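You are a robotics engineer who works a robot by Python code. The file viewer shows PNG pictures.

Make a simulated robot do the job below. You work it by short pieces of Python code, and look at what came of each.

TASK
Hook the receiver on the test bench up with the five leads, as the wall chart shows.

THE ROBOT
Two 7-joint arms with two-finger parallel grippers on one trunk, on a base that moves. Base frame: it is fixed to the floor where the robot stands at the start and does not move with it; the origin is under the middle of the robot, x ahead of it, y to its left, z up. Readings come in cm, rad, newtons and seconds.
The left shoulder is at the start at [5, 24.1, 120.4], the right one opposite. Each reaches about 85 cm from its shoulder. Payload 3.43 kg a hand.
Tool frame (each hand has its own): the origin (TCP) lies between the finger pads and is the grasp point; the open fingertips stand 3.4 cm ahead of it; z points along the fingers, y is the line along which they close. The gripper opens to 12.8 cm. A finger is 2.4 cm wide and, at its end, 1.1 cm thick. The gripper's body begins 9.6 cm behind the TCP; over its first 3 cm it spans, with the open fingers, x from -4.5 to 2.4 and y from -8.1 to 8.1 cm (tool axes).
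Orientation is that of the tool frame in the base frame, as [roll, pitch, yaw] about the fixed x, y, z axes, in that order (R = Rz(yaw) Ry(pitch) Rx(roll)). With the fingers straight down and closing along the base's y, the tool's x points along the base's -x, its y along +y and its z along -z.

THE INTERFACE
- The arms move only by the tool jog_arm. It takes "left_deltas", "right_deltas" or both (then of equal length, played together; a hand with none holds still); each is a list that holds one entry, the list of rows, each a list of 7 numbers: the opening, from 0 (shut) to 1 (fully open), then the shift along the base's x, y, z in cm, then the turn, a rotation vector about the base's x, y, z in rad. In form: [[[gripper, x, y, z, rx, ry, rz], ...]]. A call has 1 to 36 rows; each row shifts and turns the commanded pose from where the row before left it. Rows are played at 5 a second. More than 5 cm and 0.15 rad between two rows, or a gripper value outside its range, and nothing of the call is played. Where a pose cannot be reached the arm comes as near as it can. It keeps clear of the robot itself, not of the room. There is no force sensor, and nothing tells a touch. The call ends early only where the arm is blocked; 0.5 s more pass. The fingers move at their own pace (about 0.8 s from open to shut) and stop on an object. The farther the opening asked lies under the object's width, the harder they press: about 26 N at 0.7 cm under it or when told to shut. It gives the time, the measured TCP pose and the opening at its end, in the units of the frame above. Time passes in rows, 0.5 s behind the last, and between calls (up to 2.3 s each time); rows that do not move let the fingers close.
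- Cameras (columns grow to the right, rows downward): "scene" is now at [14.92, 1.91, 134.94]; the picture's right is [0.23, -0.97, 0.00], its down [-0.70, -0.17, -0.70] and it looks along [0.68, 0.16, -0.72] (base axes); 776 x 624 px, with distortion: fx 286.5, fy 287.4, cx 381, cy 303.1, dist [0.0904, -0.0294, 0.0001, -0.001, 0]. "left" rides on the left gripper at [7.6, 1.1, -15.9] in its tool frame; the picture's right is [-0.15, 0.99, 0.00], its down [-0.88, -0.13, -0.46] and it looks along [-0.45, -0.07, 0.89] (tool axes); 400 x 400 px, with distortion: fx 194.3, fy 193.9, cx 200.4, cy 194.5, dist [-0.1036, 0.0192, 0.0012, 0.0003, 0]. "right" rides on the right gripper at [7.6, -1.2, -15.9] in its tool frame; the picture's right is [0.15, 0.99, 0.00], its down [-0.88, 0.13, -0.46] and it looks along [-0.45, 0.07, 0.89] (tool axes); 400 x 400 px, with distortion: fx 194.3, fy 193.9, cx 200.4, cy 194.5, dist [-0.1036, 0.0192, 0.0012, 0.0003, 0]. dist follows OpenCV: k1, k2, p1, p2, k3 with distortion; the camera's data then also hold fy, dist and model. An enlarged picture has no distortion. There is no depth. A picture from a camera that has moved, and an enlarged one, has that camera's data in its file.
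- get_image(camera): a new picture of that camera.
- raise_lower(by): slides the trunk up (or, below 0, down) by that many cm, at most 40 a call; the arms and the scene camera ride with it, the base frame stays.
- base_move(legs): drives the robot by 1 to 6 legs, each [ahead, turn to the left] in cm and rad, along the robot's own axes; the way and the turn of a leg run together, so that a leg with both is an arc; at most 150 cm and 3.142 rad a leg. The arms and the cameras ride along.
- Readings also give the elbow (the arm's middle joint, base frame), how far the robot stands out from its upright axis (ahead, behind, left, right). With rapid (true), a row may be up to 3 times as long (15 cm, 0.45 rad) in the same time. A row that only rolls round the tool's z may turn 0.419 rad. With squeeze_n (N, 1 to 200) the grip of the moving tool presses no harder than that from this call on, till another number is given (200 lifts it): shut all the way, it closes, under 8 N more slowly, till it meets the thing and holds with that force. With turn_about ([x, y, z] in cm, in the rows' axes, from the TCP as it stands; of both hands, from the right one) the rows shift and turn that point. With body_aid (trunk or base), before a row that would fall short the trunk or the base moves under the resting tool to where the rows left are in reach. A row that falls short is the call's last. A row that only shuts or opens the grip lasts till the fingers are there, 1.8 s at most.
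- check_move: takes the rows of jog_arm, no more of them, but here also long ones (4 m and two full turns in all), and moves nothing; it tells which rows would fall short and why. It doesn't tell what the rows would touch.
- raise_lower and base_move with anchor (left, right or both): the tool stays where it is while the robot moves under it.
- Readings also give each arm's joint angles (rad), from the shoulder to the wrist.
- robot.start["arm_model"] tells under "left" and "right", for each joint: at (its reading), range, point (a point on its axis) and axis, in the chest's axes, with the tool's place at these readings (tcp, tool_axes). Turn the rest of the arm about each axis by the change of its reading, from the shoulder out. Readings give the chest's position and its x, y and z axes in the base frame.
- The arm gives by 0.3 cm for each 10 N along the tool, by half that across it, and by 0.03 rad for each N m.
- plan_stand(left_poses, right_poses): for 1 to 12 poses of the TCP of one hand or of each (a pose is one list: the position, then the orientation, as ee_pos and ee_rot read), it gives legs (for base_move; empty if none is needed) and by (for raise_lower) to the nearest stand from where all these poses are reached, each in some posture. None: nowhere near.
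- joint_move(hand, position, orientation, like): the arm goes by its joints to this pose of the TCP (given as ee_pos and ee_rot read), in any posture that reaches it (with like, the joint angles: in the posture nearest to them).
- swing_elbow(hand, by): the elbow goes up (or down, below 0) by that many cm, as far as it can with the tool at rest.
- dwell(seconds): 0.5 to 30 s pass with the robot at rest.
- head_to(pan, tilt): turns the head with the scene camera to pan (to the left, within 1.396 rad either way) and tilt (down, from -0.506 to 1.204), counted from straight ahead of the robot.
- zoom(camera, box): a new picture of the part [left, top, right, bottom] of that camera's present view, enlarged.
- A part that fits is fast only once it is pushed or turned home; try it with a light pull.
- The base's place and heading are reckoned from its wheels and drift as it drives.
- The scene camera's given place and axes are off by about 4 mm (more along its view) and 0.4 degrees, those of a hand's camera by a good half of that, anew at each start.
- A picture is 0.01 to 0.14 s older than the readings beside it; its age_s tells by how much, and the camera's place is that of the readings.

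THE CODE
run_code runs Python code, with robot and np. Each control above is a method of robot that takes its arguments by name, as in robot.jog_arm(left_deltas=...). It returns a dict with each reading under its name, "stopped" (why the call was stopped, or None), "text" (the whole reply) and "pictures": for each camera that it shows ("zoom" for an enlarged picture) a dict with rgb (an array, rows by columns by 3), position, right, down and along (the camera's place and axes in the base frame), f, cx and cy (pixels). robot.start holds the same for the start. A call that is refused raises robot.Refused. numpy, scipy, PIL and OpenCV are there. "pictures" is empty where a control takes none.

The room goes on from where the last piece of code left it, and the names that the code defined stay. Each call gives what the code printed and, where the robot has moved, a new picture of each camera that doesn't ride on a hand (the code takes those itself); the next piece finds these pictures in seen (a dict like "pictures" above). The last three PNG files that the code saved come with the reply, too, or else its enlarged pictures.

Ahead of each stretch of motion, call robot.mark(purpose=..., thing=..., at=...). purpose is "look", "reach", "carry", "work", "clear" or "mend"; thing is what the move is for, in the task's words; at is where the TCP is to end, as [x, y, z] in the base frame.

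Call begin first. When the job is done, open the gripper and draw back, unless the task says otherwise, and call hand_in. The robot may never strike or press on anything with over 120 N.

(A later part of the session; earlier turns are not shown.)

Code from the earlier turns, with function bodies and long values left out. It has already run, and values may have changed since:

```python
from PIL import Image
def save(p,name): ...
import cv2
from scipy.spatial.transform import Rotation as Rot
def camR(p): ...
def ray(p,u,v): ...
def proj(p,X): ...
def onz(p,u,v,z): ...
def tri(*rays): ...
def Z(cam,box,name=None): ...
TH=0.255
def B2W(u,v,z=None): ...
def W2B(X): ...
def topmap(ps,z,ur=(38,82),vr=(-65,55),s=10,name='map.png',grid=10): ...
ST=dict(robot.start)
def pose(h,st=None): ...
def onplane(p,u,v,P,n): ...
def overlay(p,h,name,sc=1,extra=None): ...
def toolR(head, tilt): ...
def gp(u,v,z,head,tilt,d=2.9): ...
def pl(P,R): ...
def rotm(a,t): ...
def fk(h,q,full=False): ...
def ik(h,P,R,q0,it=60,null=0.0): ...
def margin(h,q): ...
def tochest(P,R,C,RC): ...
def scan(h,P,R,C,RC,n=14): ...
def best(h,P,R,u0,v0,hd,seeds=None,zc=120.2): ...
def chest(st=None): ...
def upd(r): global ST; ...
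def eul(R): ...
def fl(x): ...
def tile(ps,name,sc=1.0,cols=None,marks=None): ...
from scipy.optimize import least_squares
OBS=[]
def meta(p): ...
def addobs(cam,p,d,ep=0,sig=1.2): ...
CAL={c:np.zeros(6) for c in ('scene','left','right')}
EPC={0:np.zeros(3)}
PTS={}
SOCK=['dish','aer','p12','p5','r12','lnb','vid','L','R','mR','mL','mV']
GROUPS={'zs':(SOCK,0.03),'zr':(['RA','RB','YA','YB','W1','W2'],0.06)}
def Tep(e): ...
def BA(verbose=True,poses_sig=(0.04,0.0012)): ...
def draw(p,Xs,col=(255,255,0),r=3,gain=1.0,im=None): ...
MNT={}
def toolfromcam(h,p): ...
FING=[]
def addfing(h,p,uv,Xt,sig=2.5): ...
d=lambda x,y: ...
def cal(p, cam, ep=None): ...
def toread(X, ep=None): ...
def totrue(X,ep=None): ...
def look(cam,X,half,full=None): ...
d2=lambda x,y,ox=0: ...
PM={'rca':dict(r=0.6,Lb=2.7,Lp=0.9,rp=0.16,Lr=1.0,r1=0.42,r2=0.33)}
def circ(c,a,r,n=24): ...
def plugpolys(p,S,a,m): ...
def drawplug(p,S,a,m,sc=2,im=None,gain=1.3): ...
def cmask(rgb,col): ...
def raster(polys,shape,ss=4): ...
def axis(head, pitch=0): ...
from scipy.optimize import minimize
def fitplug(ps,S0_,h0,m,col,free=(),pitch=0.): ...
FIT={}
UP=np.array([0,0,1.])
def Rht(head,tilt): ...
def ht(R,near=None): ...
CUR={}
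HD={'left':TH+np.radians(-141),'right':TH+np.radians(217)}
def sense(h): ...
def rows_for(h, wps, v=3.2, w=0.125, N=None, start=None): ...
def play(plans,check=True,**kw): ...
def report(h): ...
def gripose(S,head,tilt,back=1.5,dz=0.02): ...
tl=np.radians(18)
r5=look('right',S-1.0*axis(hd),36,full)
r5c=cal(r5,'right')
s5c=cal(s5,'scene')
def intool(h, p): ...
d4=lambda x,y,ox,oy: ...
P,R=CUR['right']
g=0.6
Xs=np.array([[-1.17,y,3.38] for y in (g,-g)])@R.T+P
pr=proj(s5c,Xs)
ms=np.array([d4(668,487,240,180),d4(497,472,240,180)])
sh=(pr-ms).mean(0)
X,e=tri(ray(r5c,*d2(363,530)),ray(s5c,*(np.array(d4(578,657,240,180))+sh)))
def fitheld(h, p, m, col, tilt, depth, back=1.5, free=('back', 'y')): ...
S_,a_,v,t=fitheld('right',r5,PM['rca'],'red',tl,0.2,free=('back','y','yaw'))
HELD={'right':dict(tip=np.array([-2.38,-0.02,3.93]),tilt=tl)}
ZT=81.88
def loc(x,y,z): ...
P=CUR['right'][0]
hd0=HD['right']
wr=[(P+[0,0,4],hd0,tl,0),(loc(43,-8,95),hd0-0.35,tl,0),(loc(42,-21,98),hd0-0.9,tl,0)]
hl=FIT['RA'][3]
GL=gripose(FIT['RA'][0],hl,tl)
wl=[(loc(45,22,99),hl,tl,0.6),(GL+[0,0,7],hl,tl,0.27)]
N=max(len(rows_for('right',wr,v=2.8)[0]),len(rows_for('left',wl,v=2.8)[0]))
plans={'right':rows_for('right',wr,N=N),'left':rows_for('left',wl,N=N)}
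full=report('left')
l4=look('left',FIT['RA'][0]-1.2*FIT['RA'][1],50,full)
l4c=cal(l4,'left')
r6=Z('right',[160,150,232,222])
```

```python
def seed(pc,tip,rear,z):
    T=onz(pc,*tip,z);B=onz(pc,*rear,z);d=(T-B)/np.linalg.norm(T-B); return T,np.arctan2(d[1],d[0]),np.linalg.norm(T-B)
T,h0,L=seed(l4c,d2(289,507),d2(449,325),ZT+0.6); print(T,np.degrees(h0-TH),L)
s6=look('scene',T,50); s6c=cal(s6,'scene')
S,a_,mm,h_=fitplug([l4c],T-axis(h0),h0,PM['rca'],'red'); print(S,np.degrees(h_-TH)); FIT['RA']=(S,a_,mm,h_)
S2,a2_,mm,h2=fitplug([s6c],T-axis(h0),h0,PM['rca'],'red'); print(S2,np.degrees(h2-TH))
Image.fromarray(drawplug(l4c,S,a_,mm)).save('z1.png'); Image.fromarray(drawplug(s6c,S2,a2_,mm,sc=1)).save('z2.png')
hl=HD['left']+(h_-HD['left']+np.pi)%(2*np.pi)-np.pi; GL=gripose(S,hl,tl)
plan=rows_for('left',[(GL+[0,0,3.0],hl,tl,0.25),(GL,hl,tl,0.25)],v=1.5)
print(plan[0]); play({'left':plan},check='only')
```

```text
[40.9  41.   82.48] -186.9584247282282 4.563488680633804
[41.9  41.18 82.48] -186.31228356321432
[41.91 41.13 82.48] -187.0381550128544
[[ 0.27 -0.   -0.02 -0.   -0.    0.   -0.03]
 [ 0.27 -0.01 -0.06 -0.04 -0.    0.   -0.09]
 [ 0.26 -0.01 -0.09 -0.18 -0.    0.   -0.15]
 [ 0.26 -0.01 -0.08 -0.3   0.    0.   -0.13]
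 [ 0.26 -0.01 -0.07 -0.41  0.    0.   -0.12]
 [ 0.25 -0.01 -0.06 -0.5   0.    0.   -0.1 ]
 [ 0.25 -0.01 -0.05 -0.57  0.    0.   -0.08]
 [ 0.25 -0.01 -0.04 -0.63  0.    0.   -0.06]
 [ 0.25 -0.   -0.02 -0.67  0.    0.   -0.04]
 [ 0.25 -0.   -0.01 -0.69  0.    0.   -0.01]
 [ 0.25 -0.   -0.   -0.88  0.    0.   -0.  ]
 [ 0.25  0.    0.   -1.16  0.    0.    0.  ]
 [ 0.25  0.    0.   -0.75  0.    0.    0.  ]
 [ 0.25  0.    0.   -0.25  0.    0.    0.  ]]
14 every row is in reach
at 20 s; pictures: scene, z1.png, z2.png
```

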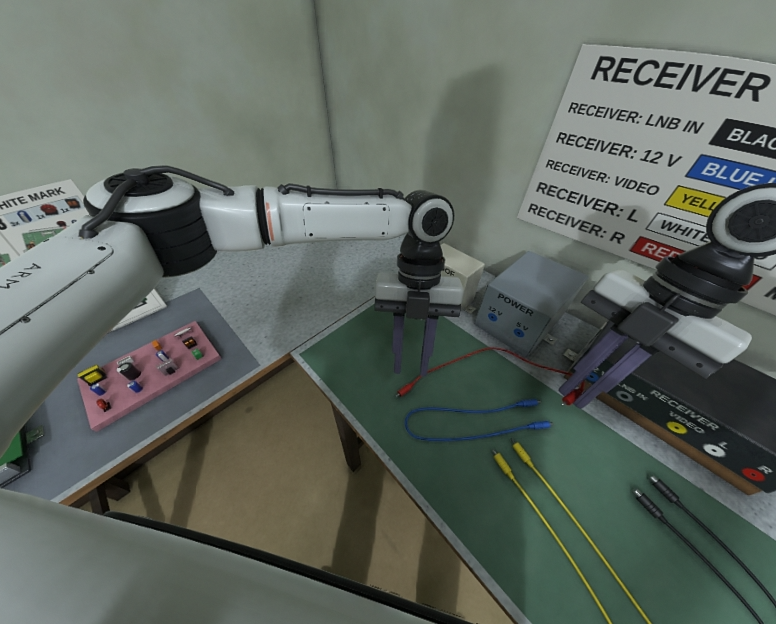

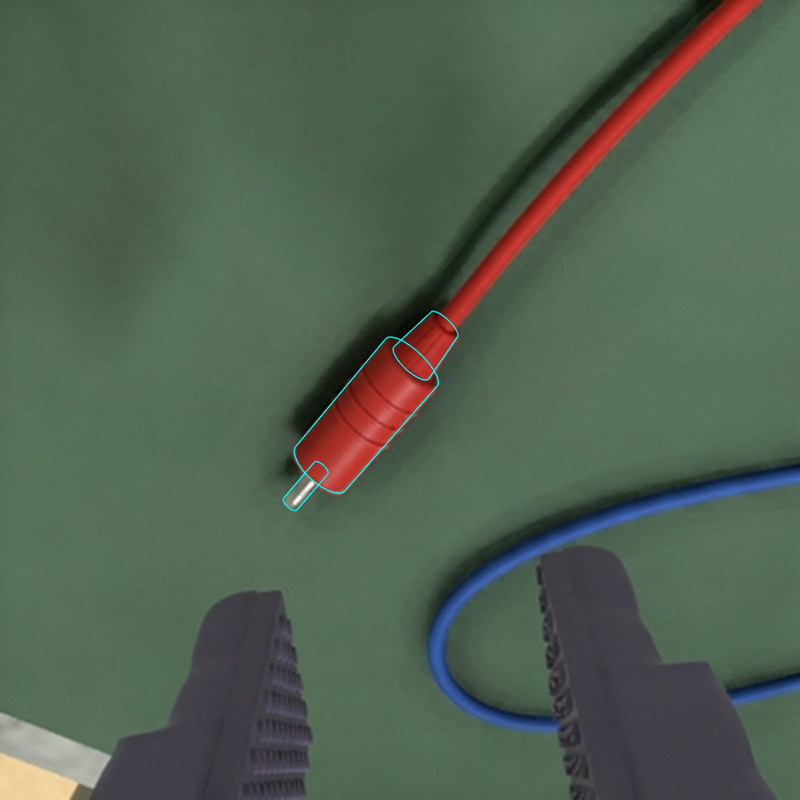

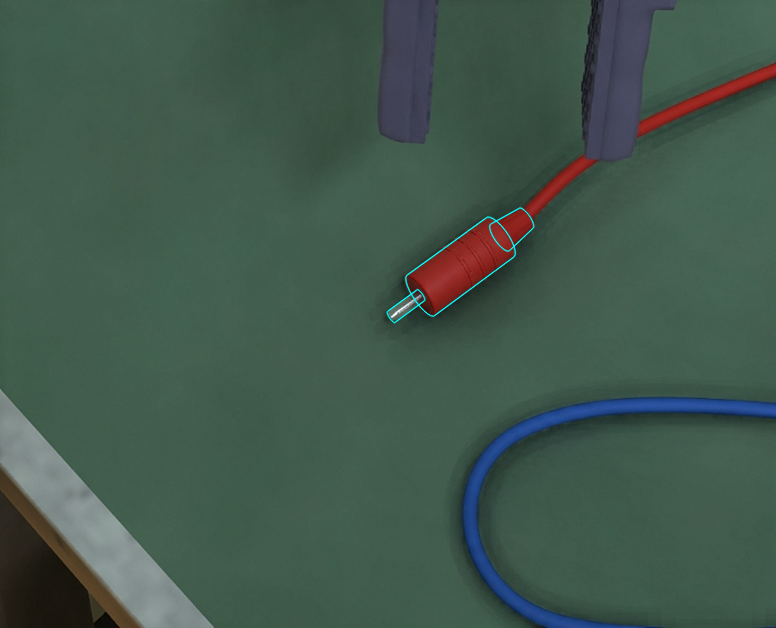

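```python
robot.mark(purpose='reach',thing='red lead',at=fl(GL))
rows=np.vstack([plan[0],[[0.25,0,0,-0.04,0,0,0]],[[0,0,0,0,0,0,0]]])
play({'left':(rows,)+plan[1:]},check=False)
full=report('left')
def big(p,sc=2,gain=1.4,crop=None):
    im=p['rgb'] if crop is None else p['rgb'][crop[1]:crop[3],crop[0]:crop[2]]
    return cv2.resize(np.clip(im*gain,0,255).astype(np.uint8),None,fx=sc,fy=sc,interpolation=cv2.INTER_CUBIC)
HB={'left':[168,150,240,222],'right':[160,150,232,222]}
l5=Z('left',HB['left']); l5c=cal(l5,'left')
s7=look('scene',S,60); s7c=cal(s7,'scene')
Image.fromarray(big(l5)).save('z1.png'); Image.fromarray(big(s7,4,1.6,(260,200,560,400))).save('z2.png')
```

```text
left cam-tgt [ 0.12 -0.06  0.12] [ 1.6   0.01 -1.87] read-tgt [ 0.15 -0.03  0.09] [-1.05 -3.34 -3.34] gap 1.04 q [ 1.44  0.07 -1.79  1.22  1.67 -1.59 -2.67]
at 24 s; pictures: scene, z1.png, z2.png
```

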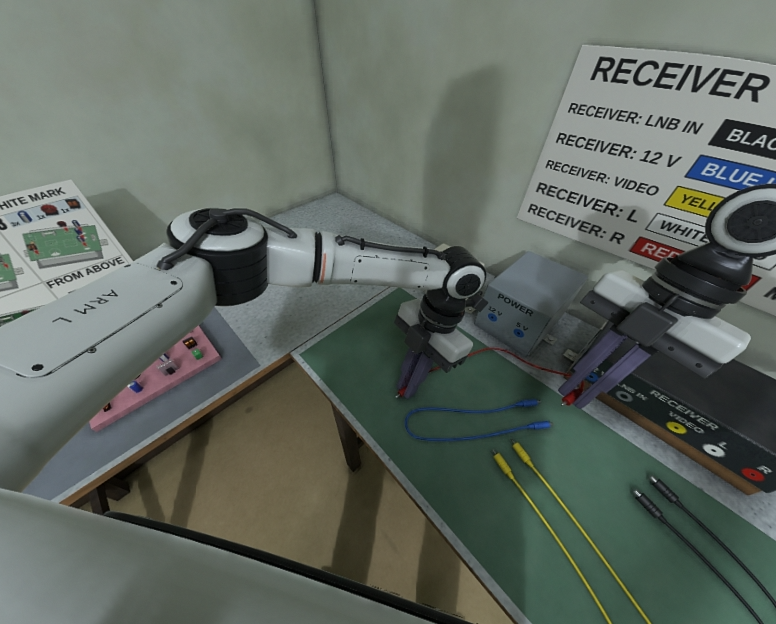

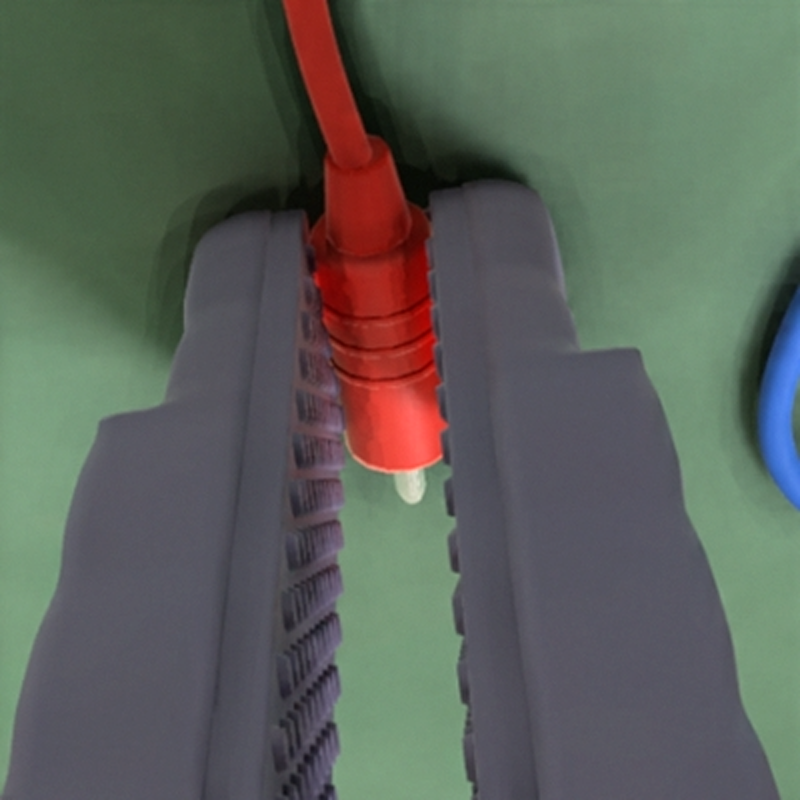

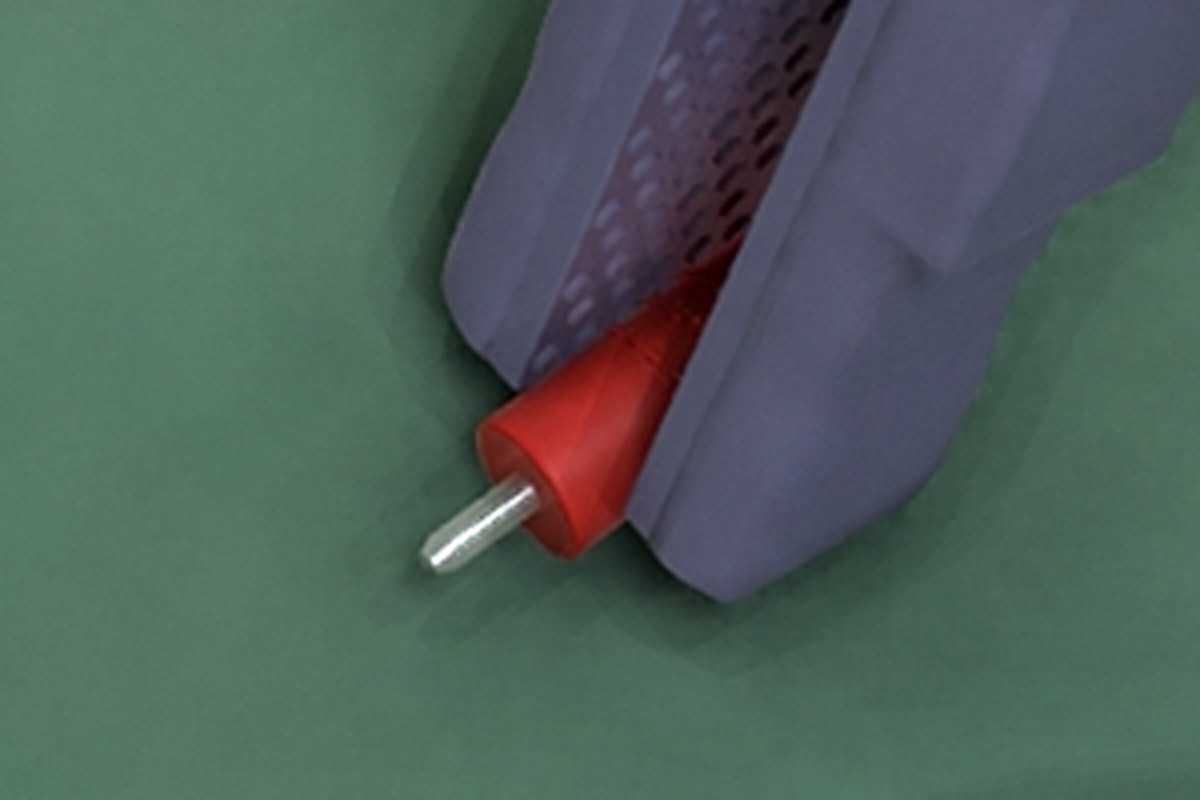

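```python
def tipfrom2(h,hp,uvh,sp,corners,uvs,g=0.6):
    P,R=toolfromcam(h,hp); hc=cal(hp,h); sc=cal(sp,'scene')
    Xs=np.array([[-1.17,y,3.38] for y in (g,-g)])@R.T+P; pr=proj(sc,Xs); ms=np.array(corners)
    if np.linalg.norm((pr[0]-pr[1])-(ms[0]-ms[1]))>np.linalg.norm((pr[0]-pr[1])+(ms[0]-ms[1])): ms=ms[::-1]
    X,e=tri(ray(hc,*uvh),ray(sc,*(np.array(uvs)+(pr-ms).mean(0)))); print('shift',pr-ms,'err',e); return (X-P)@R
def depthback(tip,tilt,Lp=1.0):
    d=tip-[0,0,3.4]; return d@[-np.sin(tilt),0,-np.cos(tilt)], d@[-np.cos(tilt),0,np.sin(tilt)]-Lp
tip=tipfrom2('left',l5,d2(413,502),s7,[d4(518,390,260,200),d4(627,518,260,200)],d4(429,560,260,200)); print(tip,depthback(tip,tl))
HELD['left']=dict(tip=tip,tilt=tl)
for h in HELD: 
    t=intool(h,l5 if h=='left' else r5); print(h,proj(t,HELD[h]['tip'])*2+.5)
# local (base) coordinates of the sockets at the final heading
hf=TH-0.2; B0=np.array(ST['robot x, y, heading'][:2])
for n in ('R','mR'):
    print(n,rotm(UP,-hf)[:2,:2]@(toread(PTS[n])[:2]-B0))
for h in ('left','right'):
    C,RC=chest(); print(h,RC.T@(CUR[h][0]-C),HD[h]-0.822)
```

```text
shift [[-0.09 -8.14]
 [ 1.22 -5.49]] err [0.016219929798220314, 0.01621992979822254]
[-2.42 -0.03  3.9 ] (np.float64(0.2686185527600182), np.float64(1.4593297933112797))
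right [[362.31 529.87]]
left [[411.65 502.7 ]]
R [59.82 -5.73]
mR [ 63.71 -25.9 ]
left [ 43.39   3.01 -34.81] -3.820634798491605
right [ 41.71 -21.18 -22.63] 2.3752032192910617
at 24 s; pictures: none, as the robot has not moved
```

```python
P=CUR['left'][0]; h0l=HD['left']; h0r=HD['right']; h1=0.822+0.2
wl=[(P+[0,0,5],h0l+0.05,tl,0),(loc(43.5,2,99),h0l+1.5,tl,0),(loc(44,-1,106),h1,tl,0)]
wr=[(loc(43,-24,102),h0r-0.8,tl,0),(loc(44,-25.5,106),h1,tl,0)]
N=len(rows_for('left',wl,w=0.145)[0]); print(N)
plans={'left':rows_for('left',wl,N=N),'right':rows_for('right',wr,N=N)}
print(np.abs(plans['left'][0]).max(0))
if N<=36:
    c=robot.check_move(left_deltas=[plans['left'][0].tolist()],right_deltas=[plans['right'][0].tolist()]); print(c['text'])
else: print(plans['left'][0])
```

```text
38
[0.   0.15 0.09 2.39 0.   0.   0.14]
[[ 0.    0.    0.    0.66 -0.    0.    0.  ]
 [ 0.    0.    0.    2.07 -0.    0.    0.01]
 [ 0.    0.   -0.    2.39 -0.    0.    0.04]
 [ 0.    0.01 -0.01  1.21 -0.   -0.    0.05]
 [ 0.    0.03 -0.02  1.06 -0.   -0.    0.08]
 [ 0.    0.04 -0.03  0.93 -0.   -0.    0.09]
 [ 0.    0.05 -0.04  0.81 -0.   -0.    0.11]
 [ 0.    0.06 -0.05  0.71 -0.   -0.    0.12]
 [ 0.    0.07 -0.06  0.62 -0.   -0.    0.13]
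 [ 0.    0.08 -0.06  0.55 -0.   -0.    0.14]
 [ 0.    0.08 -0.06  0.5  -0.   -0.    0.14]
 [ 0.    0.09 -0.07  0.46 -0.   -0.    0.14]
 [ 0.    0.09 -0.07  0.43 -0.   -0.    0.14]
 [ 0.    0.09 -0.07  0.43 -0.   -0.    0.13]
 [ 0.    0.08 -0.06  0.44 -0.   -0.    0.13]
 [ 0.    0.08 -0.06  0.45  0.   -0.    0.12]
 [ 0.    0.09 -0.06  0.45  0.   -0.    0.12]
 [ 0.    0.09 -0.06  0.44  0.   -0.    0.12]
 [ 0.    0.09 -0.07  0.44  0.   -0.    0.12]
 [ 0.    0.1  -0.07  0.43  0.   -0.    0.12]
 [ 0.    0.1  -0.07  0.42  0.   -0.    0.12]
 [ 0.    0.1  -0.07  0.41  0.   -0.    0.12]
 [ 0.    0.11 -0.07  0.4   0.   -0.    0.12]
 [ 0.    0.11 -0.07  0.39  0.   -0.    0.12]
 [ 0.    0.11 -0.08  0.37  0.   -0.    0.12]
 [ 0.    0.12 -0.08  0.36  0.   -0.    0.12]
 [ 0.    0.12 -0.08  0.34  0.   -0.    0.12]
 [ 0.    0.12 -0.08  0.32  0.   -0.    0.12]
 [ 0.    0.13 -0.08  0.31  0.    0.    0.12]
 [ 0.    0.13 -0.08  0.29  0.   -0.    0.12]
 [ 0.    0.13 -0.09  0.26 -0.    0.    0.12]
 [ 0.    0.14 -0.09  0.24  0.   -0.    0.12]
 [ 0.    0.14 -0.09  0.22 -0.   -0.    0.12]
 [ 0.    0.14 -0.09  0.19 -0.   -0.    0.12]
 [ 0.    0.14 -0.09  0.17  0.    0.    0.12]
 [ 0.    0.15 -0.09  0.14 -0.   -0.    0.12]
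 [ 0.    0.09 -0.06  0.07  0.    0.    0.07]
 [ 0.    0.03 -0.02  0.02  0.    0.    0.02]]
at 24 s; pictures: none, as the robot has not moved
```

```python
wl=[(P+[0,0,5],h0l+0.08,tl,0),(loc(43.5,2,100),h0l+1.4,tl,0),(loc(44,-1,106),h1-0.8,tl,0)]
wr=[(loc(43,-24,102),h0r-0.7,tl,0),(loc(44,-25.5,106),h1+0.45,tl,0)]
N=len(rows_for('left',wl,w=0.14)[0]); print(N)
plans={'left':rows_for('left',wl,N=N),'right':rows_for('right',wr,N=N)}
c=robot.check_move(left_deltas=[plans['left'][0].tolist()],right_deltas=[plans['right'][0].tolist()]); print(c['text'])
if 'every row is in reach' in c['text']:
    robot.mark(purpose='carry',thing='red lead',at=fl(wl[-1][0]))
    play(plans,check=False); report('left'); report('right')
```

```text
30
every row is in reach
left cam-tgt [-0.2   0.22 -0.28] [ 2.8  -1.7   1.19] read-tgt [-0.03  0.15 -0.12] [ 3.96 -2.02  1.71] gap 1.04 q [ 2.01  0.34 -1.79  1.86  1.7  -1.2   0.91]
right cam-tgt [-0.12  0.18 -0.03] [ 2.42 -4.51  0.44] read-tgt [ 0.    0.29 -0.11] [ 5.48 -3.97  0.47] gap 1.08 q [ 1.66  1.16 -1.4   2.07  1.64 -1.47  0.27]
at 30 s; pictures: scene
```

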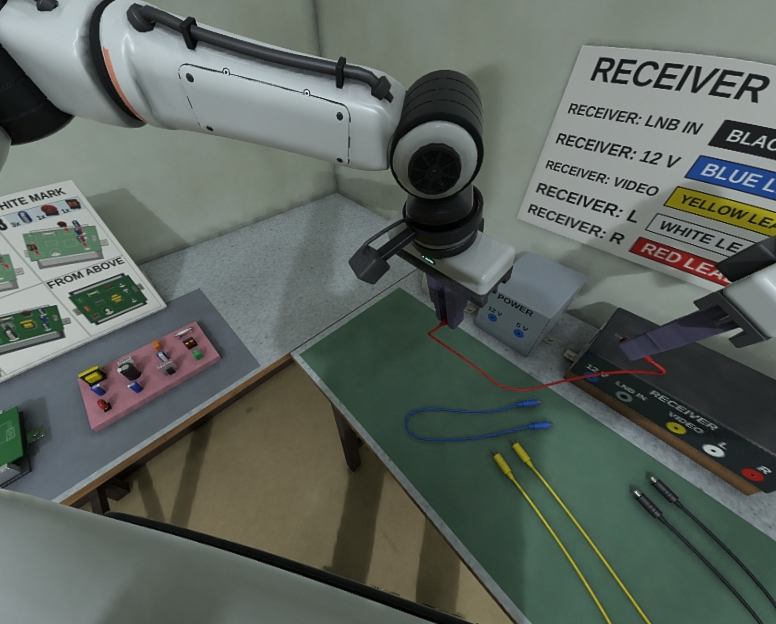

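```python
robot.mark(purpose='carry',thing='red lead',at=fl(B2W(61,-7,106)))
hb=ST['robot x, y, heading'][2]
r=upd(robot.base_move(legs=[[0,-0.767]])); print(r['text'])
dh=ST['robot x, y, heading'][2]-hb
for h in HD: HD[h]+=dh
EP=2; EPC[2]=EPC[1].copy()
fl_=sense('left');fr=sense('right'); tile([fl_,fr],'z1.png',sc=1.8)
```

```text
clock: 33.0
left_ee_pos: [61.3, 8.88, 106.03]
left_ee_rot: [-3.141, 0.317, 2.586]
left_finger_gap: 1.04
left_joint angles: [2.009, 0.339, -1.791, 1.859, 1.698, -1.194, 0.911]
left_elbow: [48.18, 41.82, 132.6]
right_ee_pos: [62.63, -15.56, 105.98]
right_ee_rot: [-3.14, 0.316, -2.445]
right_finger_gap: 1.08
right_joint angles: [1.653, 1.162, -1.393, 2.066, 1.635, -1.471, 0.267]
right_elbow: [38.94, -43.16, 121.99]
trunk travel left (down, up): [-37.6, 2.5]
robot x, y, heading: [16.93, 7.47, 0.047]
stands out: [47.5, 28.0, 38.4, 58.3]
chest position: [17.31, 7.74, 120.57]
chest axes: [[0.999, 0.0452, 0.0], [-0.0452, 0.999, -0.0001], [0.0, 0.0001, 1.0]]
head pan, tilt: [0.237, 0.801]
at 33 s; pictures: scene, z1.png
```

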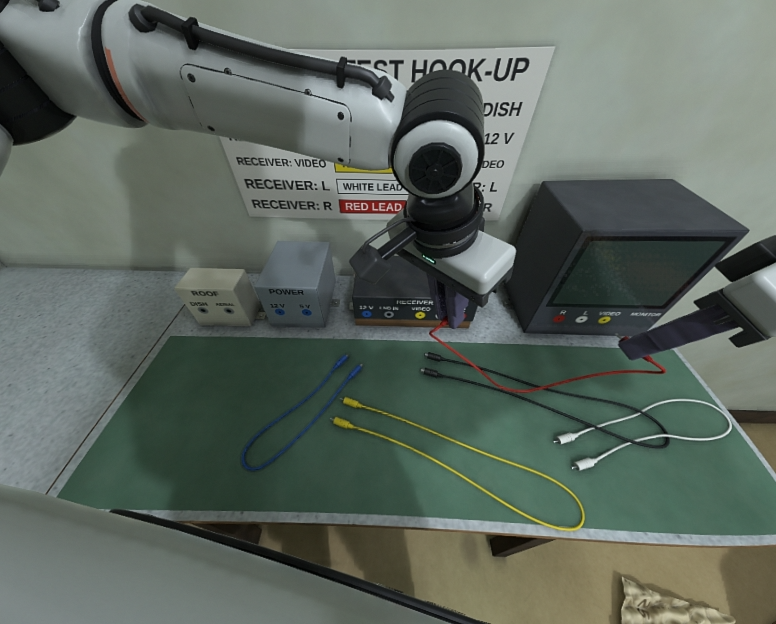

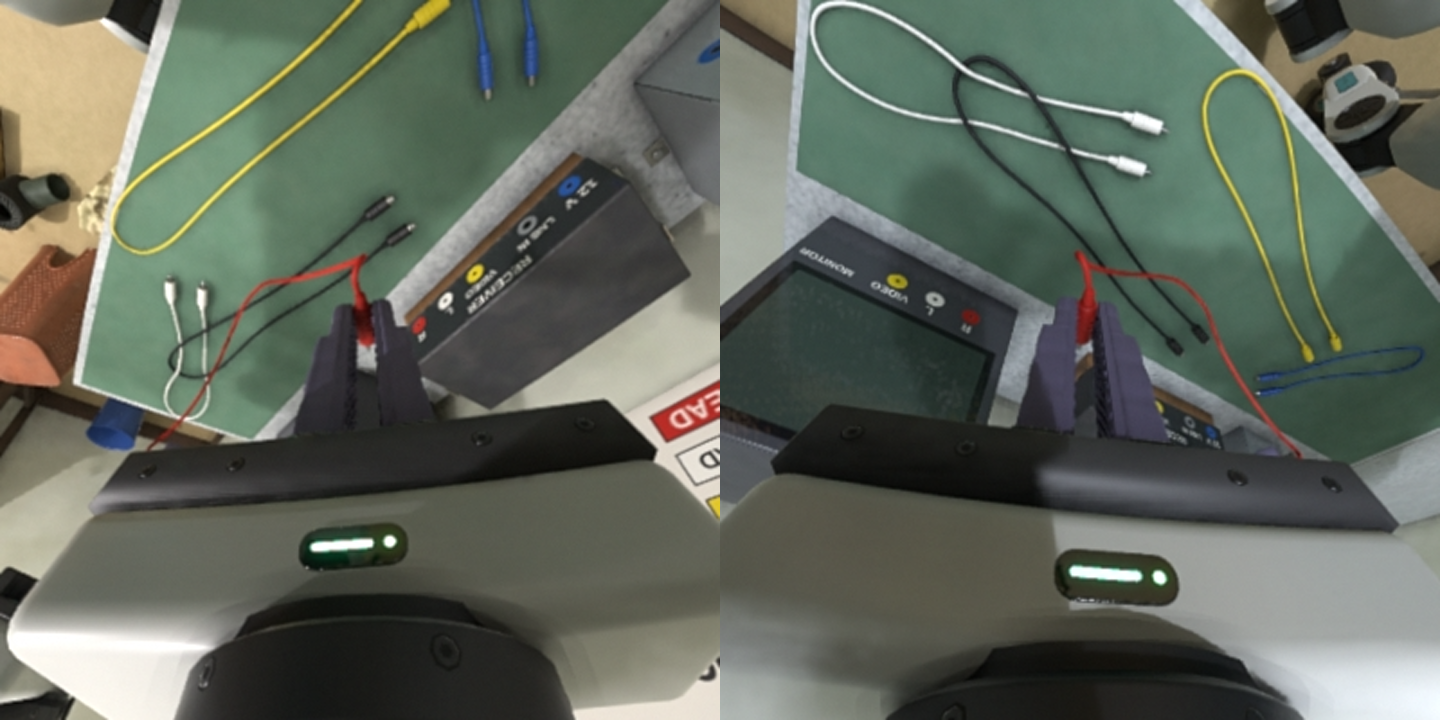

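```python
from scipy.ndimage import map_coordinates
def panel_axes():
    S=np.array([toread(PTS[n])[:2] for n in SOCK]); nv=np.linalg.svd(S-S.mean(0))[2][1]; nv=nv*np.sign(nv[0]); n=np.r_[nv,0]; return n,np.cross(n,UP)  # normal (into panel), right
def rect(pc,X,e1,e2,half=1.8,s=60):
    t=np.arange(-half,half,1/s); A,B=np.meshgrid(t,t); Q=X+A.ravel()[:,None]*e1+B.ravel()[:,None]*e2
    uv=proj(pc,Q).reshape(A.shape+(2,)).astype(np.float32); return cv2.remap(pc['rgb'],uv[...,0],uv[...,1],cv2.INTER_CUBIC,borderMode=cv2.BORDER_REPLICATE)
def findsock(pc,X,search=0.7,rr=(0.9,1.1),s=60,half=1.9):
    n,e1=panel_axes(); e2=-UP; im=rect(pc,X,e1,e2,half,s); f=cv2.GaussianBlur(np.sqrt(im.astype(np.float32)+4),(0,0),1.2)
    gx=cv2.Sobel(f,cv2.CV_32F,1,0)/8; gy=cv2.Sobel(f,cv2.CV_32F,0,1)/8
    th=np.linspace(0,2*np.pi,72,endpoint=False); c,sn=np.cos(th),np.sin(th); c0=half*s
    best=(-1,)
    d=np.arange(-search*s,search*s+1,2); DX,DY=np.meshgrid(d,d)
    for r in np.arange(rr[0]*s,rr[1]*s+.1,1.5):
        x=np.clip(np.round(c0+DX[...,None]+r*c).astype(int),0,im.shape[1]-1); y=np.clip(np.round(c0+DY[...,None]+r*sn).astype(int),0,im.shape[0]-1)
        g=gx[y,x]*c[:,None]+gy[y,x]*sn[:,None]; sc=np.linalg.norm(np.tanh(g/0.5).mean(2),axis=-1); i=np.unravel_index(sc.argmax(),sc.shape)
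        if sc[i]>best[0]: best=(sc[i],c0+DX[i],c0+DY[i],r,g[i].mean(0))
    _,cx,cy,r,gd=best; gd=gd/np.linalg.norm(gd); GX=gx@gd;GY=gy@gd
    for it in range(2):
        rs=r+np.arange(-5,5.01,0.25); x=cx+rs[None]*c[:,None]; y=cy+rs[None]*sn[:,None]
        g=map_coordinates(GX,[y,x],order=1)*c[:,None]+map_coordinates(GY,[y,x],order=1)*sn[:,None]
        k=g.argmax(1); w=g.max(1); ok=(w>0.35*np.percentile(w,85))&(k>0)&(k<len(rs)-1); px=x[np.arange(72),k][ok];py=y[np.arange(72),k][ok]
        so=least_squares(lambda v:np.hypot(px-v[0],py-v[1])-v[2],[cx,cy,r],loss='cauchy',f_scale=0.7); cx,cy,r=so.x
    inl=int((np.abs(so.fun)<1.2).sum()); Q=X+e1*(cx/s-half)+e2*(cy/s-half)
    vis=np.clip(im*1.3,0,255).astype(np.uint8); cv2.circle(vis,(int(cx*16),int(cy*16)),int(r*16),(0,255,255),1,cv2.LINE_AA,4); cv2.drawMarker(vis,(int(round(cx)),int(round(cy))),(0,255,0),cv2.MARKER_CROSS,8)
    return proj(pc,Q)[0],Q,r/s,inl,vis
def measure(cam,names,half=None,search=0.7,add=True,mininl=40,full=None):
    full=full or robot.get_image(camera=cam)['pictures'][cam]; vs=[];out={}
    for n in names:
        X=toread(PTS[n]); p=look(cam,X,half or (64 if cam=='scene' else 33),full); pc=cal(p,cam)
        uv,Q,r,inl,vis=findsock(pc,X,search); cv2.putText(vis,cam[0]+' '+n,(2,12),0,0.45,(255,255,0),1); vs.append(vis)
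        n_,e1=panel_axes(); print(cam,n,'off right,up',np.array([(Q-X)@e1,(Q-X)[2]]),'r %.3f'%r,inl)
        if inl>=mininl:
            out[n]=(p,uv)
            if add: addobs(cam,p,{n:uv},ep=EP,sig=0.7)
    return vs,out
M1=measure('scene',['dish','aer','p12','p5','r12','lnb','vid','mR','mL','mV'],add=False,search=0.8)
M2=measure('left',['r12','lnb','vid','L','R'],add=False,search=0.8)
M3=measure('right',['mR','mL','mV'],add=False,search=0.8)
tile(M1[0]+M2[0]+M3[0],'z1.png',cols=6)
```

```text
scene dish off right,up [0.16 0.1 ] r 1.051 72
scene aer off right,up [0.12 0.12] r 1.051 72
scene p12 off right,up [0.03 0.07] r 1.047 72
scene p5 off right,up [0.03 0.07] r 1.053 72
scene r12 off right,up [0.01 0.07] r 1.059 72
scene lnb off right,up [0.01 0.05] r 1.061 72
scene vid off right,up [-0.02  0.03] r 1.068 72
scene mR off right,up [-0.06 -0.07] r 1.063 72
scene mL off right,up [ 0.03 -0.03] r 1.065 72
scene mV off right,up [0.03 0.01] r 1.061 72
left r12 off right,up [0.12 0.41] r 1.053 72
left lnb off right,up [0.08 0.42] r 1.053 72
left vid off right,up [-0.    0.36] r 1.066 72
left L off right,up [-0.03  0.37] r 1.066 72
left R off right,up [-0.07  0.32] r 1.063 72
right mR off right,up [-0.15  0.31] r 1.054 72
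right mL off right,up [-0.08  0.37] r 1.060 72
right mV off right,up [-0.07  0.41] r 1.055 72
at 33 s; pictures: z1.png
```

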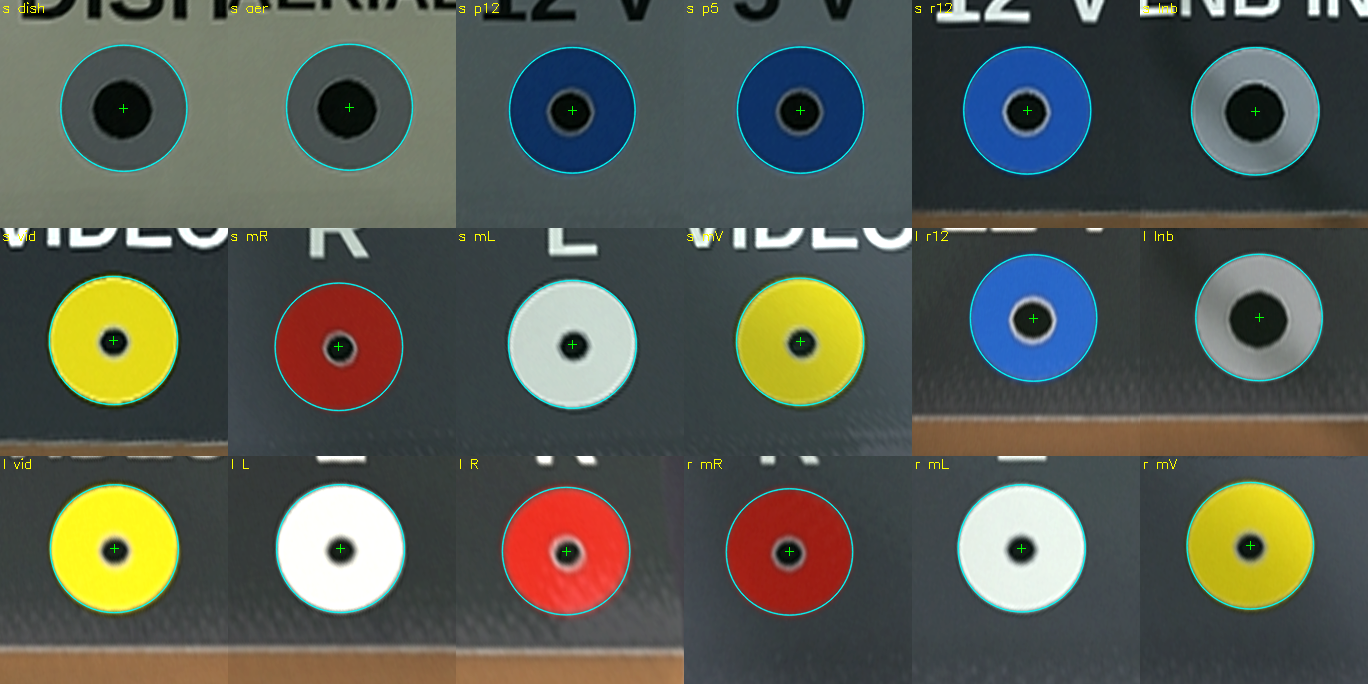

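```python
for cam,M in (('scene',M1),('left',M2),('right',M3)):
    for n,(p,uv) in M[1].items(): addobs(cam,p,{n:uv},ep=2,sig=0.7)
GROUPS['zs']=(SOCK,0.05)
BA(verbose=SOCK,poses_sig=(0.08,0.002))
n_,e1=panel_axes(); HP=np.arctan2(n_[1],n_[0]); print('panel heading',HP)
def sockpose(h,n,gap,lift=0.,side=0.):
    R=Rht(HP,HELD[h]['tilt']); return toread(PTS[n])-axis(HP)*gap+UP*lift+np.cross(axis(HP),UP)*side-R@HELD[h]['tip']
wl=[(sockpose('left','R',6.5,9),HP-0.1,tl,0),(sockpose('left','R',3.5,1.0),HP,tl,0)]
wr=[(sockpose('right','mR',7.5,9),HP+0.06,tl,0),(sockpose('right','mR',3.5,1.0),HP,tl,0)]
N=max(len(rows_for('left',wl,v=2.2)[0]),len(rows_for('right',wr,v=2.2)[0])); print(N)
plans={'left':rows_for('left',wl,N=N),'right':rows_for('right',wr,N=N)}
print(np.hstack([plans['right'][0],plans['left'][0]]))
print(robot.check_move(left_deltas=[plans['left'][0].tolist()],right_deltas=[plans['right'][0].tolist()])['text'])
```

```text
scene [ 0.1   0.17 -0.09] [ 2.97 -3.4   4.6 ] sd [0.16 0.18 0.12] [2.85 2.41 1.87]
left [-0.22 -0.07 -0.51] [ 1.04 -0.73 -1.7 ] sd [0.05 0.05 0.06] [2.25 2.06 1.72]
right [-0.16 -0.06  0.29] [ 0.42 -0.85  0.15] sd [0.06 0.05 0.06] [2.38 2.37 2.09]
L [76.23 -9.94 87.35] [0.18 0.1  0.14]
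R [ 76.18 -14.42  87.35] [0.19 0.1  0.14]
aer [76.61 37.15 87.34] [0.17 0.16 0.14]
dish [76.64 42.75 87.34] [0.17 0.18 0.14]
lnb [76.31  1.53 87.33] [0.16 0.09 0.14]
mL [ 75.97 -39.33  87.35] [0.24 0.14 0.14]
mR [ 76.01 -34.87  87.35] [0.22 0.14 0.13]
mV [ 75.95 -43.83  87.33] [0.25 0.15 0.14]
p12 [76.51 25.96 87.35] [0.16 0.12 0.14]
p5 [76.46 19.98 87.34] [0.15 0.11 0.14]
r12 [76.35  6.51 87.34] [0.16 0.1  0.14]
vid [76.25 -5.45 87.34] [0.17 0.09 0.14]
epochs {1: array([-0.14,  0.03,  1.42]), 2: array([-0.29, -0.05,  2.93])} rms 0.3085864051785374 cost 14.60950101756865
panel heading 0.24395806818753724
13
[[ 0.    0.35 -0.12 -0.1   0.    0.   -0.02  0.    0.2  -0.31 -0.01  0.    0.    0.03]
 [ 0.    1.03 -0.32 -0.35  0.    0.   -0.05  0.    0.59 -0.89 -0.11  0.    0.    0.08]
 [ 0.    1.64 -0.45 -0.75  0.    0.   -0.08  0.    0.97 -1.34 -0.45  0.    0.    0.13]
 [ 0.    1.55 -0.36 -0.93  0.    0.   -0.07  0.    0.96 -1.15 -0.74  0.    0.    0.12]
 [ 0.    1.45 -0.26 -1.09  0.    0.   -0.06  0.    0.94 -0.95 -0.98  0.    0.    0.1 ]
 [ 0.    1.35 -0.17 -1.21  0.    0.   -0.05  0.    0.92 -0.72 -1.16 -0.    0.    0.09]
 [ 0.    1.25 -0.09 -1.3   0.    0.   -0.04  0.    0.91 -0.48 -1.29 -0.    0.    0.07]
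 [ 0.    1.14 -0.01 -1.38  0.    0.   -0.03  0.    0.89 -0.23 -1.37 -0.    0.    0.06]
 [ 0.    1.05  0.1  -1.66  0.    0.   -0.02  0.    0.88 -0.   -1.55 -0.    0.    0.04]
 [ 0.    0.96  0.22 -1.93  0.    0.   -0.02  0.    0.85  0.1  -2.16 -0.   -0.    0.04]
 [ 0.    0.87  0.32 -2.13  0.    0.   -0.01  0.    0.83  0.25 -2.57 -0.   -0.    0.03]
 [ 0.    0.47  0.23 -1.35 -0.   -0.   -0.    0.    0.49  0.26 -1.64  0.    0.    0.01]
 [ 0.    0.15  0.08 -0.46  0.    0.   -0.    0.    0.16  0.11 -0.55 -0.   -0.    0.  ]]
every row is in reach
at 33 s; pictures: scene
```

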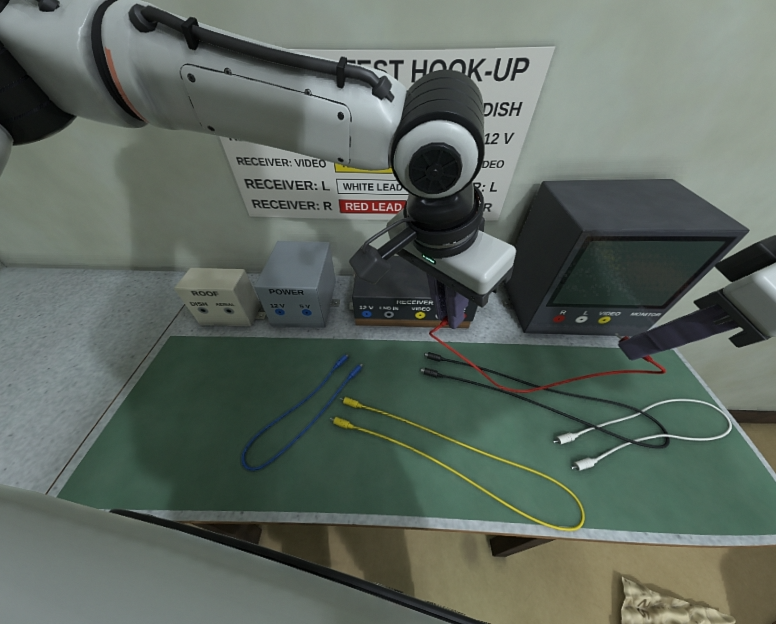

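```python
robot.mark(purpose='carry',thing='red lead',at=fl(wl[-1][0]))
play(plans,check=False); fl_=report('left'); fr=report('right')
HB2={'left':[150,150,260,260],'right':[140,150,250,260]}
tile([big(Z('left',HB2['left']),2,1.2),big(Z('right',HB2['right']),2,1.2)],'z1.png')
M2=measure('left',['lnb','vid','L','R'],add=False,search=0.5,full=fl_)
M3=measure('right',['mR','mL','mV'],add=False,search=0.5,full=fr)
tile(M2[0]+M3[0],'z2.png',cols=4)
```

```text
left cam-tgt [-0.04  0.   -0.1 ] [ 1.77 -0.89 -2.43] read-tgt [-0.03  0.06 -0.12] [ 0.34  0.25 -0.24] gap 1.04 q [ 1.73 -0.14 -2.04  1.2   1.58 -1.16  1.57]
right cam-tgt [-0.04  0.04 -0.14] [-0.33  3.49  2.26] read-tgt [-0.11 -0.05 -0.16] [1.83 6.8  1.73] gap 1.08 q [ 1.41  0.86 -1.55  1.57  1.31 -1.2   0.55]
left lnb off right,up [ 0.03 -0.04] r 1.055 72
left vid off right,up [ 0.   -0.06] r 1.062 72
left L off right,up [-0.01 -0.08] r 1.058 72
left R off right,up [-0.03 -0.09] r 1.061 41
right mR off right,up [-0.13  0.07] r 1.055 32
right mL off right,up [-0.14  0.07] r 1.053 72
right mV off right,up [-0.18  0.08] r 1.054 72
at 36 s; pictures: scene, z1.png, z2.png
```

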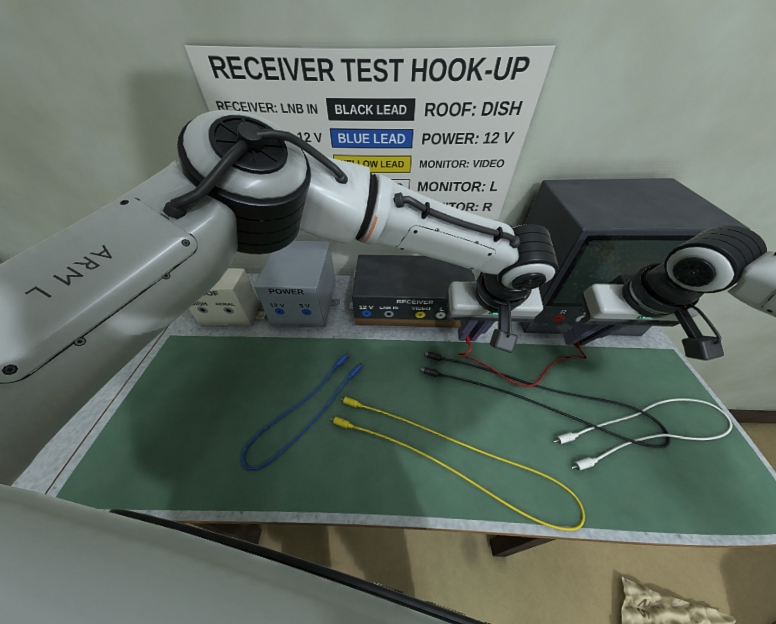

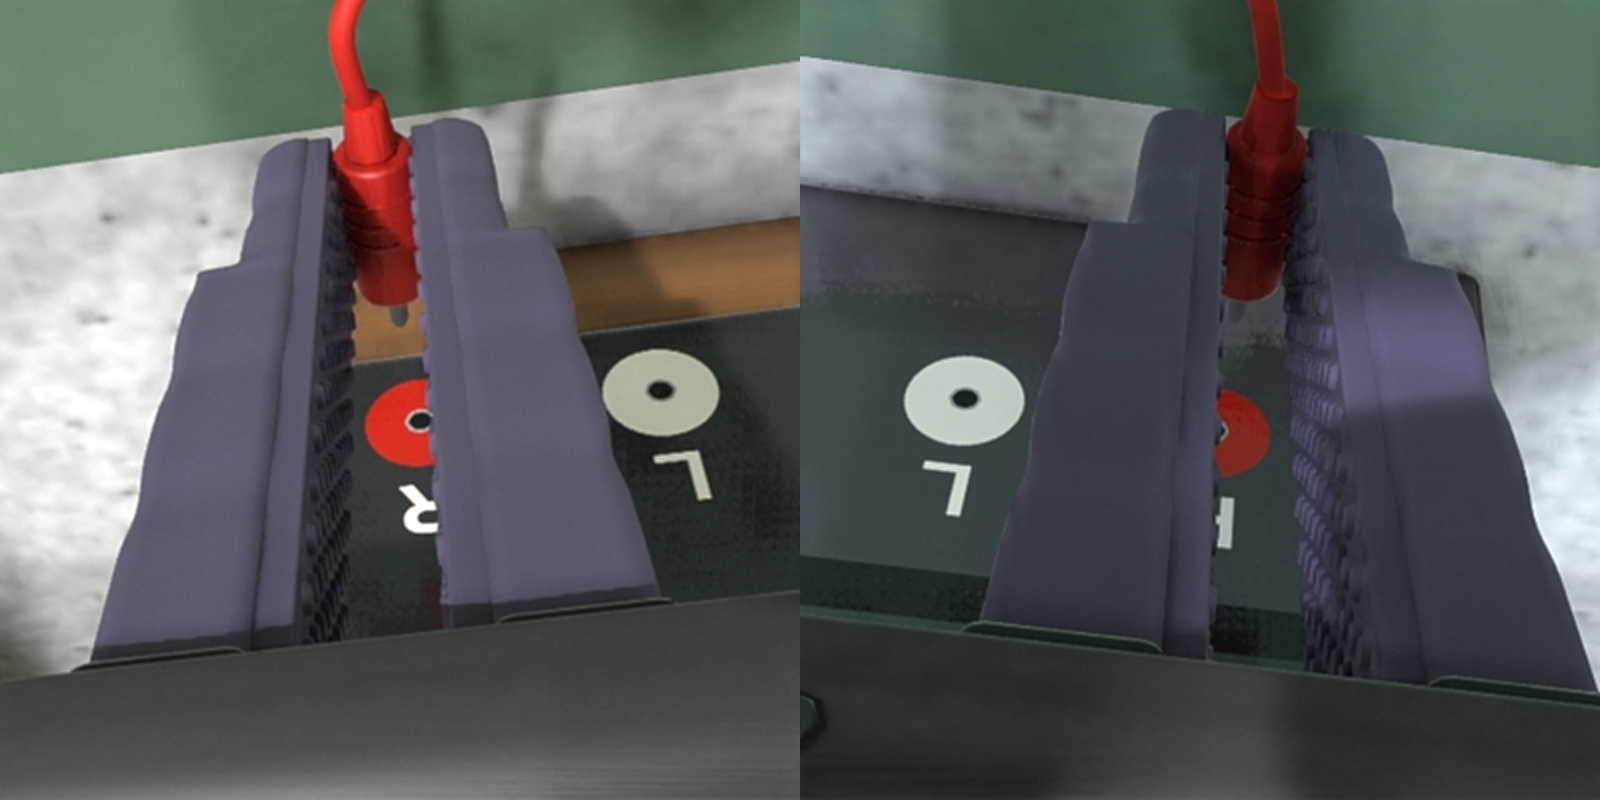

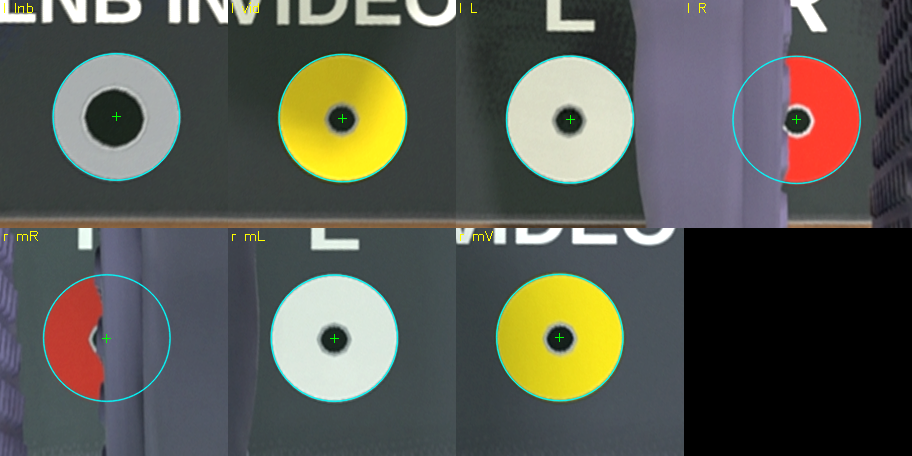

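```python
for cam,M in (('left',M2),('right',M3)):
    for n,(p,uv) in M[1].items(): addobs(cam,p,{n:uv},ep=2,sig=0.8)
SP=[('vid','L',4.5),('L','R',4.5),('mR','mL',4.5),('mL','mV',4.5),('lnb','vid',7.0),('r12','lnb',5.0),('p12','p5',6.0),('dish','aer',5.6)]
import inspect
def BA(verbose=True,poses_sig=(0.08,0.002),spsig=0.015):
    names=sorted({o['pt'] for o in OBS}); eps=sorted({o['ep'] for o in OBS}-{0})
    kf=lambda o:(o['cam'],)+tuple(np.round(o['pos'],2))+(o['ep'],)
    keys=sorted({kf(o) for o in OBS}); ki={k:i for i,k in enumerate(keys)}
    cams=['scene','left','right']
    x0=np.r_[np.concatenate([CAL[c] for c in cams]),np.concatenate([PTS[n] for n in names]),np.concatenate([EPC.get(e,np.zeros(3)) for e in eps]),np.zeros(6*len(keys))]
    ni={n:i for i,n in enumerate(names)}
    ci=np.array([cams.index(o['cam']) for o in OBS]);pi=np.array([ni[o['pt']] for o in OBS]);ei=np.array([0 if o['ep']==0 else eps.index(o['ep'])+1 for o in OBS])
    kk=np.array([ki[kf(o)] for o in OBS])
    POS=np.array([o['pos'] for o in OBS]);RR=np.array([o['R'] for o in OBS]);XY=np.array([o['xy'] for o in OBS]);SG=np.array([o['sig'] for o in OBS])
    def un(x):
        i=18;cal=x[:18].reshape(3,6);P=x[i:i+3*len(names)].reshape(-1,3);i+=3*len(names);E=x[i:i+3*len(eps)].reshape(-1,3);i+=3*len(eps);return cal,P,E,x[i:].reshape(-1,6)
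    def res(x):
        cal,P,E,N=un(x); E0=np.vstack([np.zeros((1,3)),E])[ei]
        X=P[pi]-np.c_[E0[:,:2],np.zeros(len(ei))]; c,s=np.cos(E0[:,2]),np.sin(E0[:,2])
        X=np.c_[c*X[:,0]+s*X[:,1],-s*X[:,0]+c*X[:,1],X[:,2]]
        Xc=np.einsum('ni,nij->nj',X-POS,RR); d=cal[ci]+N[kk]
        Xc=Rot.from_rotvec(d[:,3:]).inv().apply(Xc-d[:,:3])
        r=[((Xc[:,:2]/Xc[:,2:]-XY)/SG[:,None]).ravel()]
        r.append((cal/np.array([[.35,.35,.6,.006,.006,.006],[.2,.2,.4,.0035,.0035,.0035],[.2,.2,.4,.0035,.0035,.0035]])).ravel())
        r.append((N/np.r_[[poses_sig[0]]*3,[poses_sig[1]]*3]).ravel()); r.append((E/[3,3,.1]).ravel())
        for g,(ns,sg) in GROUPS.items():
            z=np.array([P[ni[n],2] for n in ns if n in ni]); r.append((z-z.mean())/sg)
        S=np.array([P[ni[n],:2] for n in SOCK]); S=S-S.mean(0); nv=np.linalg.svd(S)[2][1]; nv=nv*np.sign(nv[0]); r.append(S@nv/0.05)
        r.append([(np.linalg.norm(P[ni[a]]-P[ni[b]])-d)/spsig for a,b,d in SP])
        for cam,Xt,xy,sg in FING:
            d=cal[cams.index(cam)]; Xc=rotm(d[3:]/np.linalg.norm(d[3:]),np.linalg.norm(d[3:])).T@(Xt-d[:3]); r.append((Xc[:2]/Xc[2]-xy)/sg)
        return np.concatenate(r)
    s=least_squares(res,x0,loss='soft_l1',f_scale=2.0,x_scale='jac',max_nfev=25); cal,P,E,N=un(s.x)
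    for i,c in enumerate(cams): CAL[c]=cal[i].copy()
    for n in names: PTS[n]=P[ni[n]].copy()
    for i,e in enumerate(eps): EPC[e]=E[i].copy()
    r=res(s.x)[:2*len(OBS)].reshape(-1,2)
    if verbose:
        for i,c in enumerate(cams): print(c,cal[i][:3],cal[i][3:]*1000)
        for n in names:
            if verbose is True or n in verbose: print(n,W2B(PTS[n]))
        print('epochs',{e:EPC[e]*[1,1,1000] for e in eps},'rms',r.std(),'cost',s.cost,'spacing',np.array([np.linalg.norm(PTS[a]-PTS[b]) for a,b,d in SP]))
        for o,x in zip(OBS,r):
            if np.abs(x).max()>2.5: print('  out',o['cam'],o['pt'],o['pos'],x)
BA(verbose=False,spsig=1); print([round(np.linalg.norm(PTS[a]-PTS[b]),3) for a,b,d in SP])
BA(verbose=SOCK+['RA','matFL'])
n_,e1=panel_axes(); HP=np.arctan2(n_[1],n_[0]); print('panel heading',HP)
def localize(h,obs,prior=None,ps=(0.1,0.002)):
    P0,R0=prior or CUR[h]
    def res(x):
        R=Rot.from_rotvec(x[3:]).as_matrix()@R0; P=P0+x[:3]; r=[x[:3]/ps[0],x[3:]/ps[1]]
        for n,(p,uv) in obs.items(): r.append((proj(intool(h,p),(toread(PTS[n])-P)@R)[0]-uv)/1.0)
        return np.concatenate(r)
    s=least_squares(res,np.zeros(6),x_scale=[.1]*3+[.002]*3); print('  localize',h,s.x[:3],s.x[3:]*1000,'px',s.fun[6:])
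    return P0+s.x[:3],Rot.from_rotvec(s.x[3:]).as_matrix()@R0
def offs(h,n,PR=None):
    P,R=PR or CUR[h]; d=P+R@HELD[h]['tip']-toread(PTS[n]); n_,e1=panel_axes(); return np.array([-d@n_,d@e1,d[2]])
for h,n,M in (('left','R',M2),('right','mR',M3)):
    CUR[h]=localize(h,M[1]); print(h,'gap,right,up',offs(h,n))
zz={h:Z(h,HB[h]) for h in HB}
tile([draw(intool(h,zz[h]),HELD[h]['tip'],r=2,gain=1.8) for h in HB],'z1.png',sc=2)
```

```text
[np.float64(4.496), np.float64(4.474), np.float64(4.471), np.float64(4.491), np.float64(6.976), np.float64(4.99), np.float64(5.986), np.float64(5.608)]
scene [ 0.1   0.16 -0.09] [ 2.83 -3.9   4.1 ]
left [-0.22 -0.07 -0.53] [ 1.13 -0.37 -2.47]
right [-0.17 -0.06  0.29] [ 0.42 -0.65  0.35]
L [76.36 -9.96 87.23]
R [ 76.32 -14.46  87.23]
RA [50.77 27.45 82.46]
aer [76.7  37.24 87.23]
dish [76.73 42.84 87.24]
lnb [76.44  1.54 87.23]
mL [ 76.15 -39.39  87.24]
mR [ 76.17 -34.9   87.25]
mV [ 76.13 -43.89  87.22]
matFL [41.93 51.22 81.75]
p12 [76.62 26.02 87.24]
p5 [76.57 20.02 87.23]
r12 [76.48  6.54 87.23]
vid [76.39 -5.46 87.23]
epochs {1: array([-0.14,  0.03,  1.7 ]), 2: array([-0.23, -0.12,  2.97])} rms 0.3109831030573244 cost 16.513652782679554 spacing [4.5  4.5  4.49 4.5  7.   5.   6.   5.6 ]
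panel heading 0.24488622280558356
  localize left [-0.    0.01  0.05] [-0.41 -0.23  0.57] px [ 0.03 -0.29 -0.07 -0.07  0.31  0.16 -0.25  0.25]
left gap,right,up [3.63 0.01 1.07]
  localize right [-0.02 -0.09 -0.02] [-0.07  0.13 -0.4 ] px [-0.07 -0.01 -0.09 -0.12]
right gap,right,up [3.7  0.07 0.91]
at 36 s; pictures: z1.png
```

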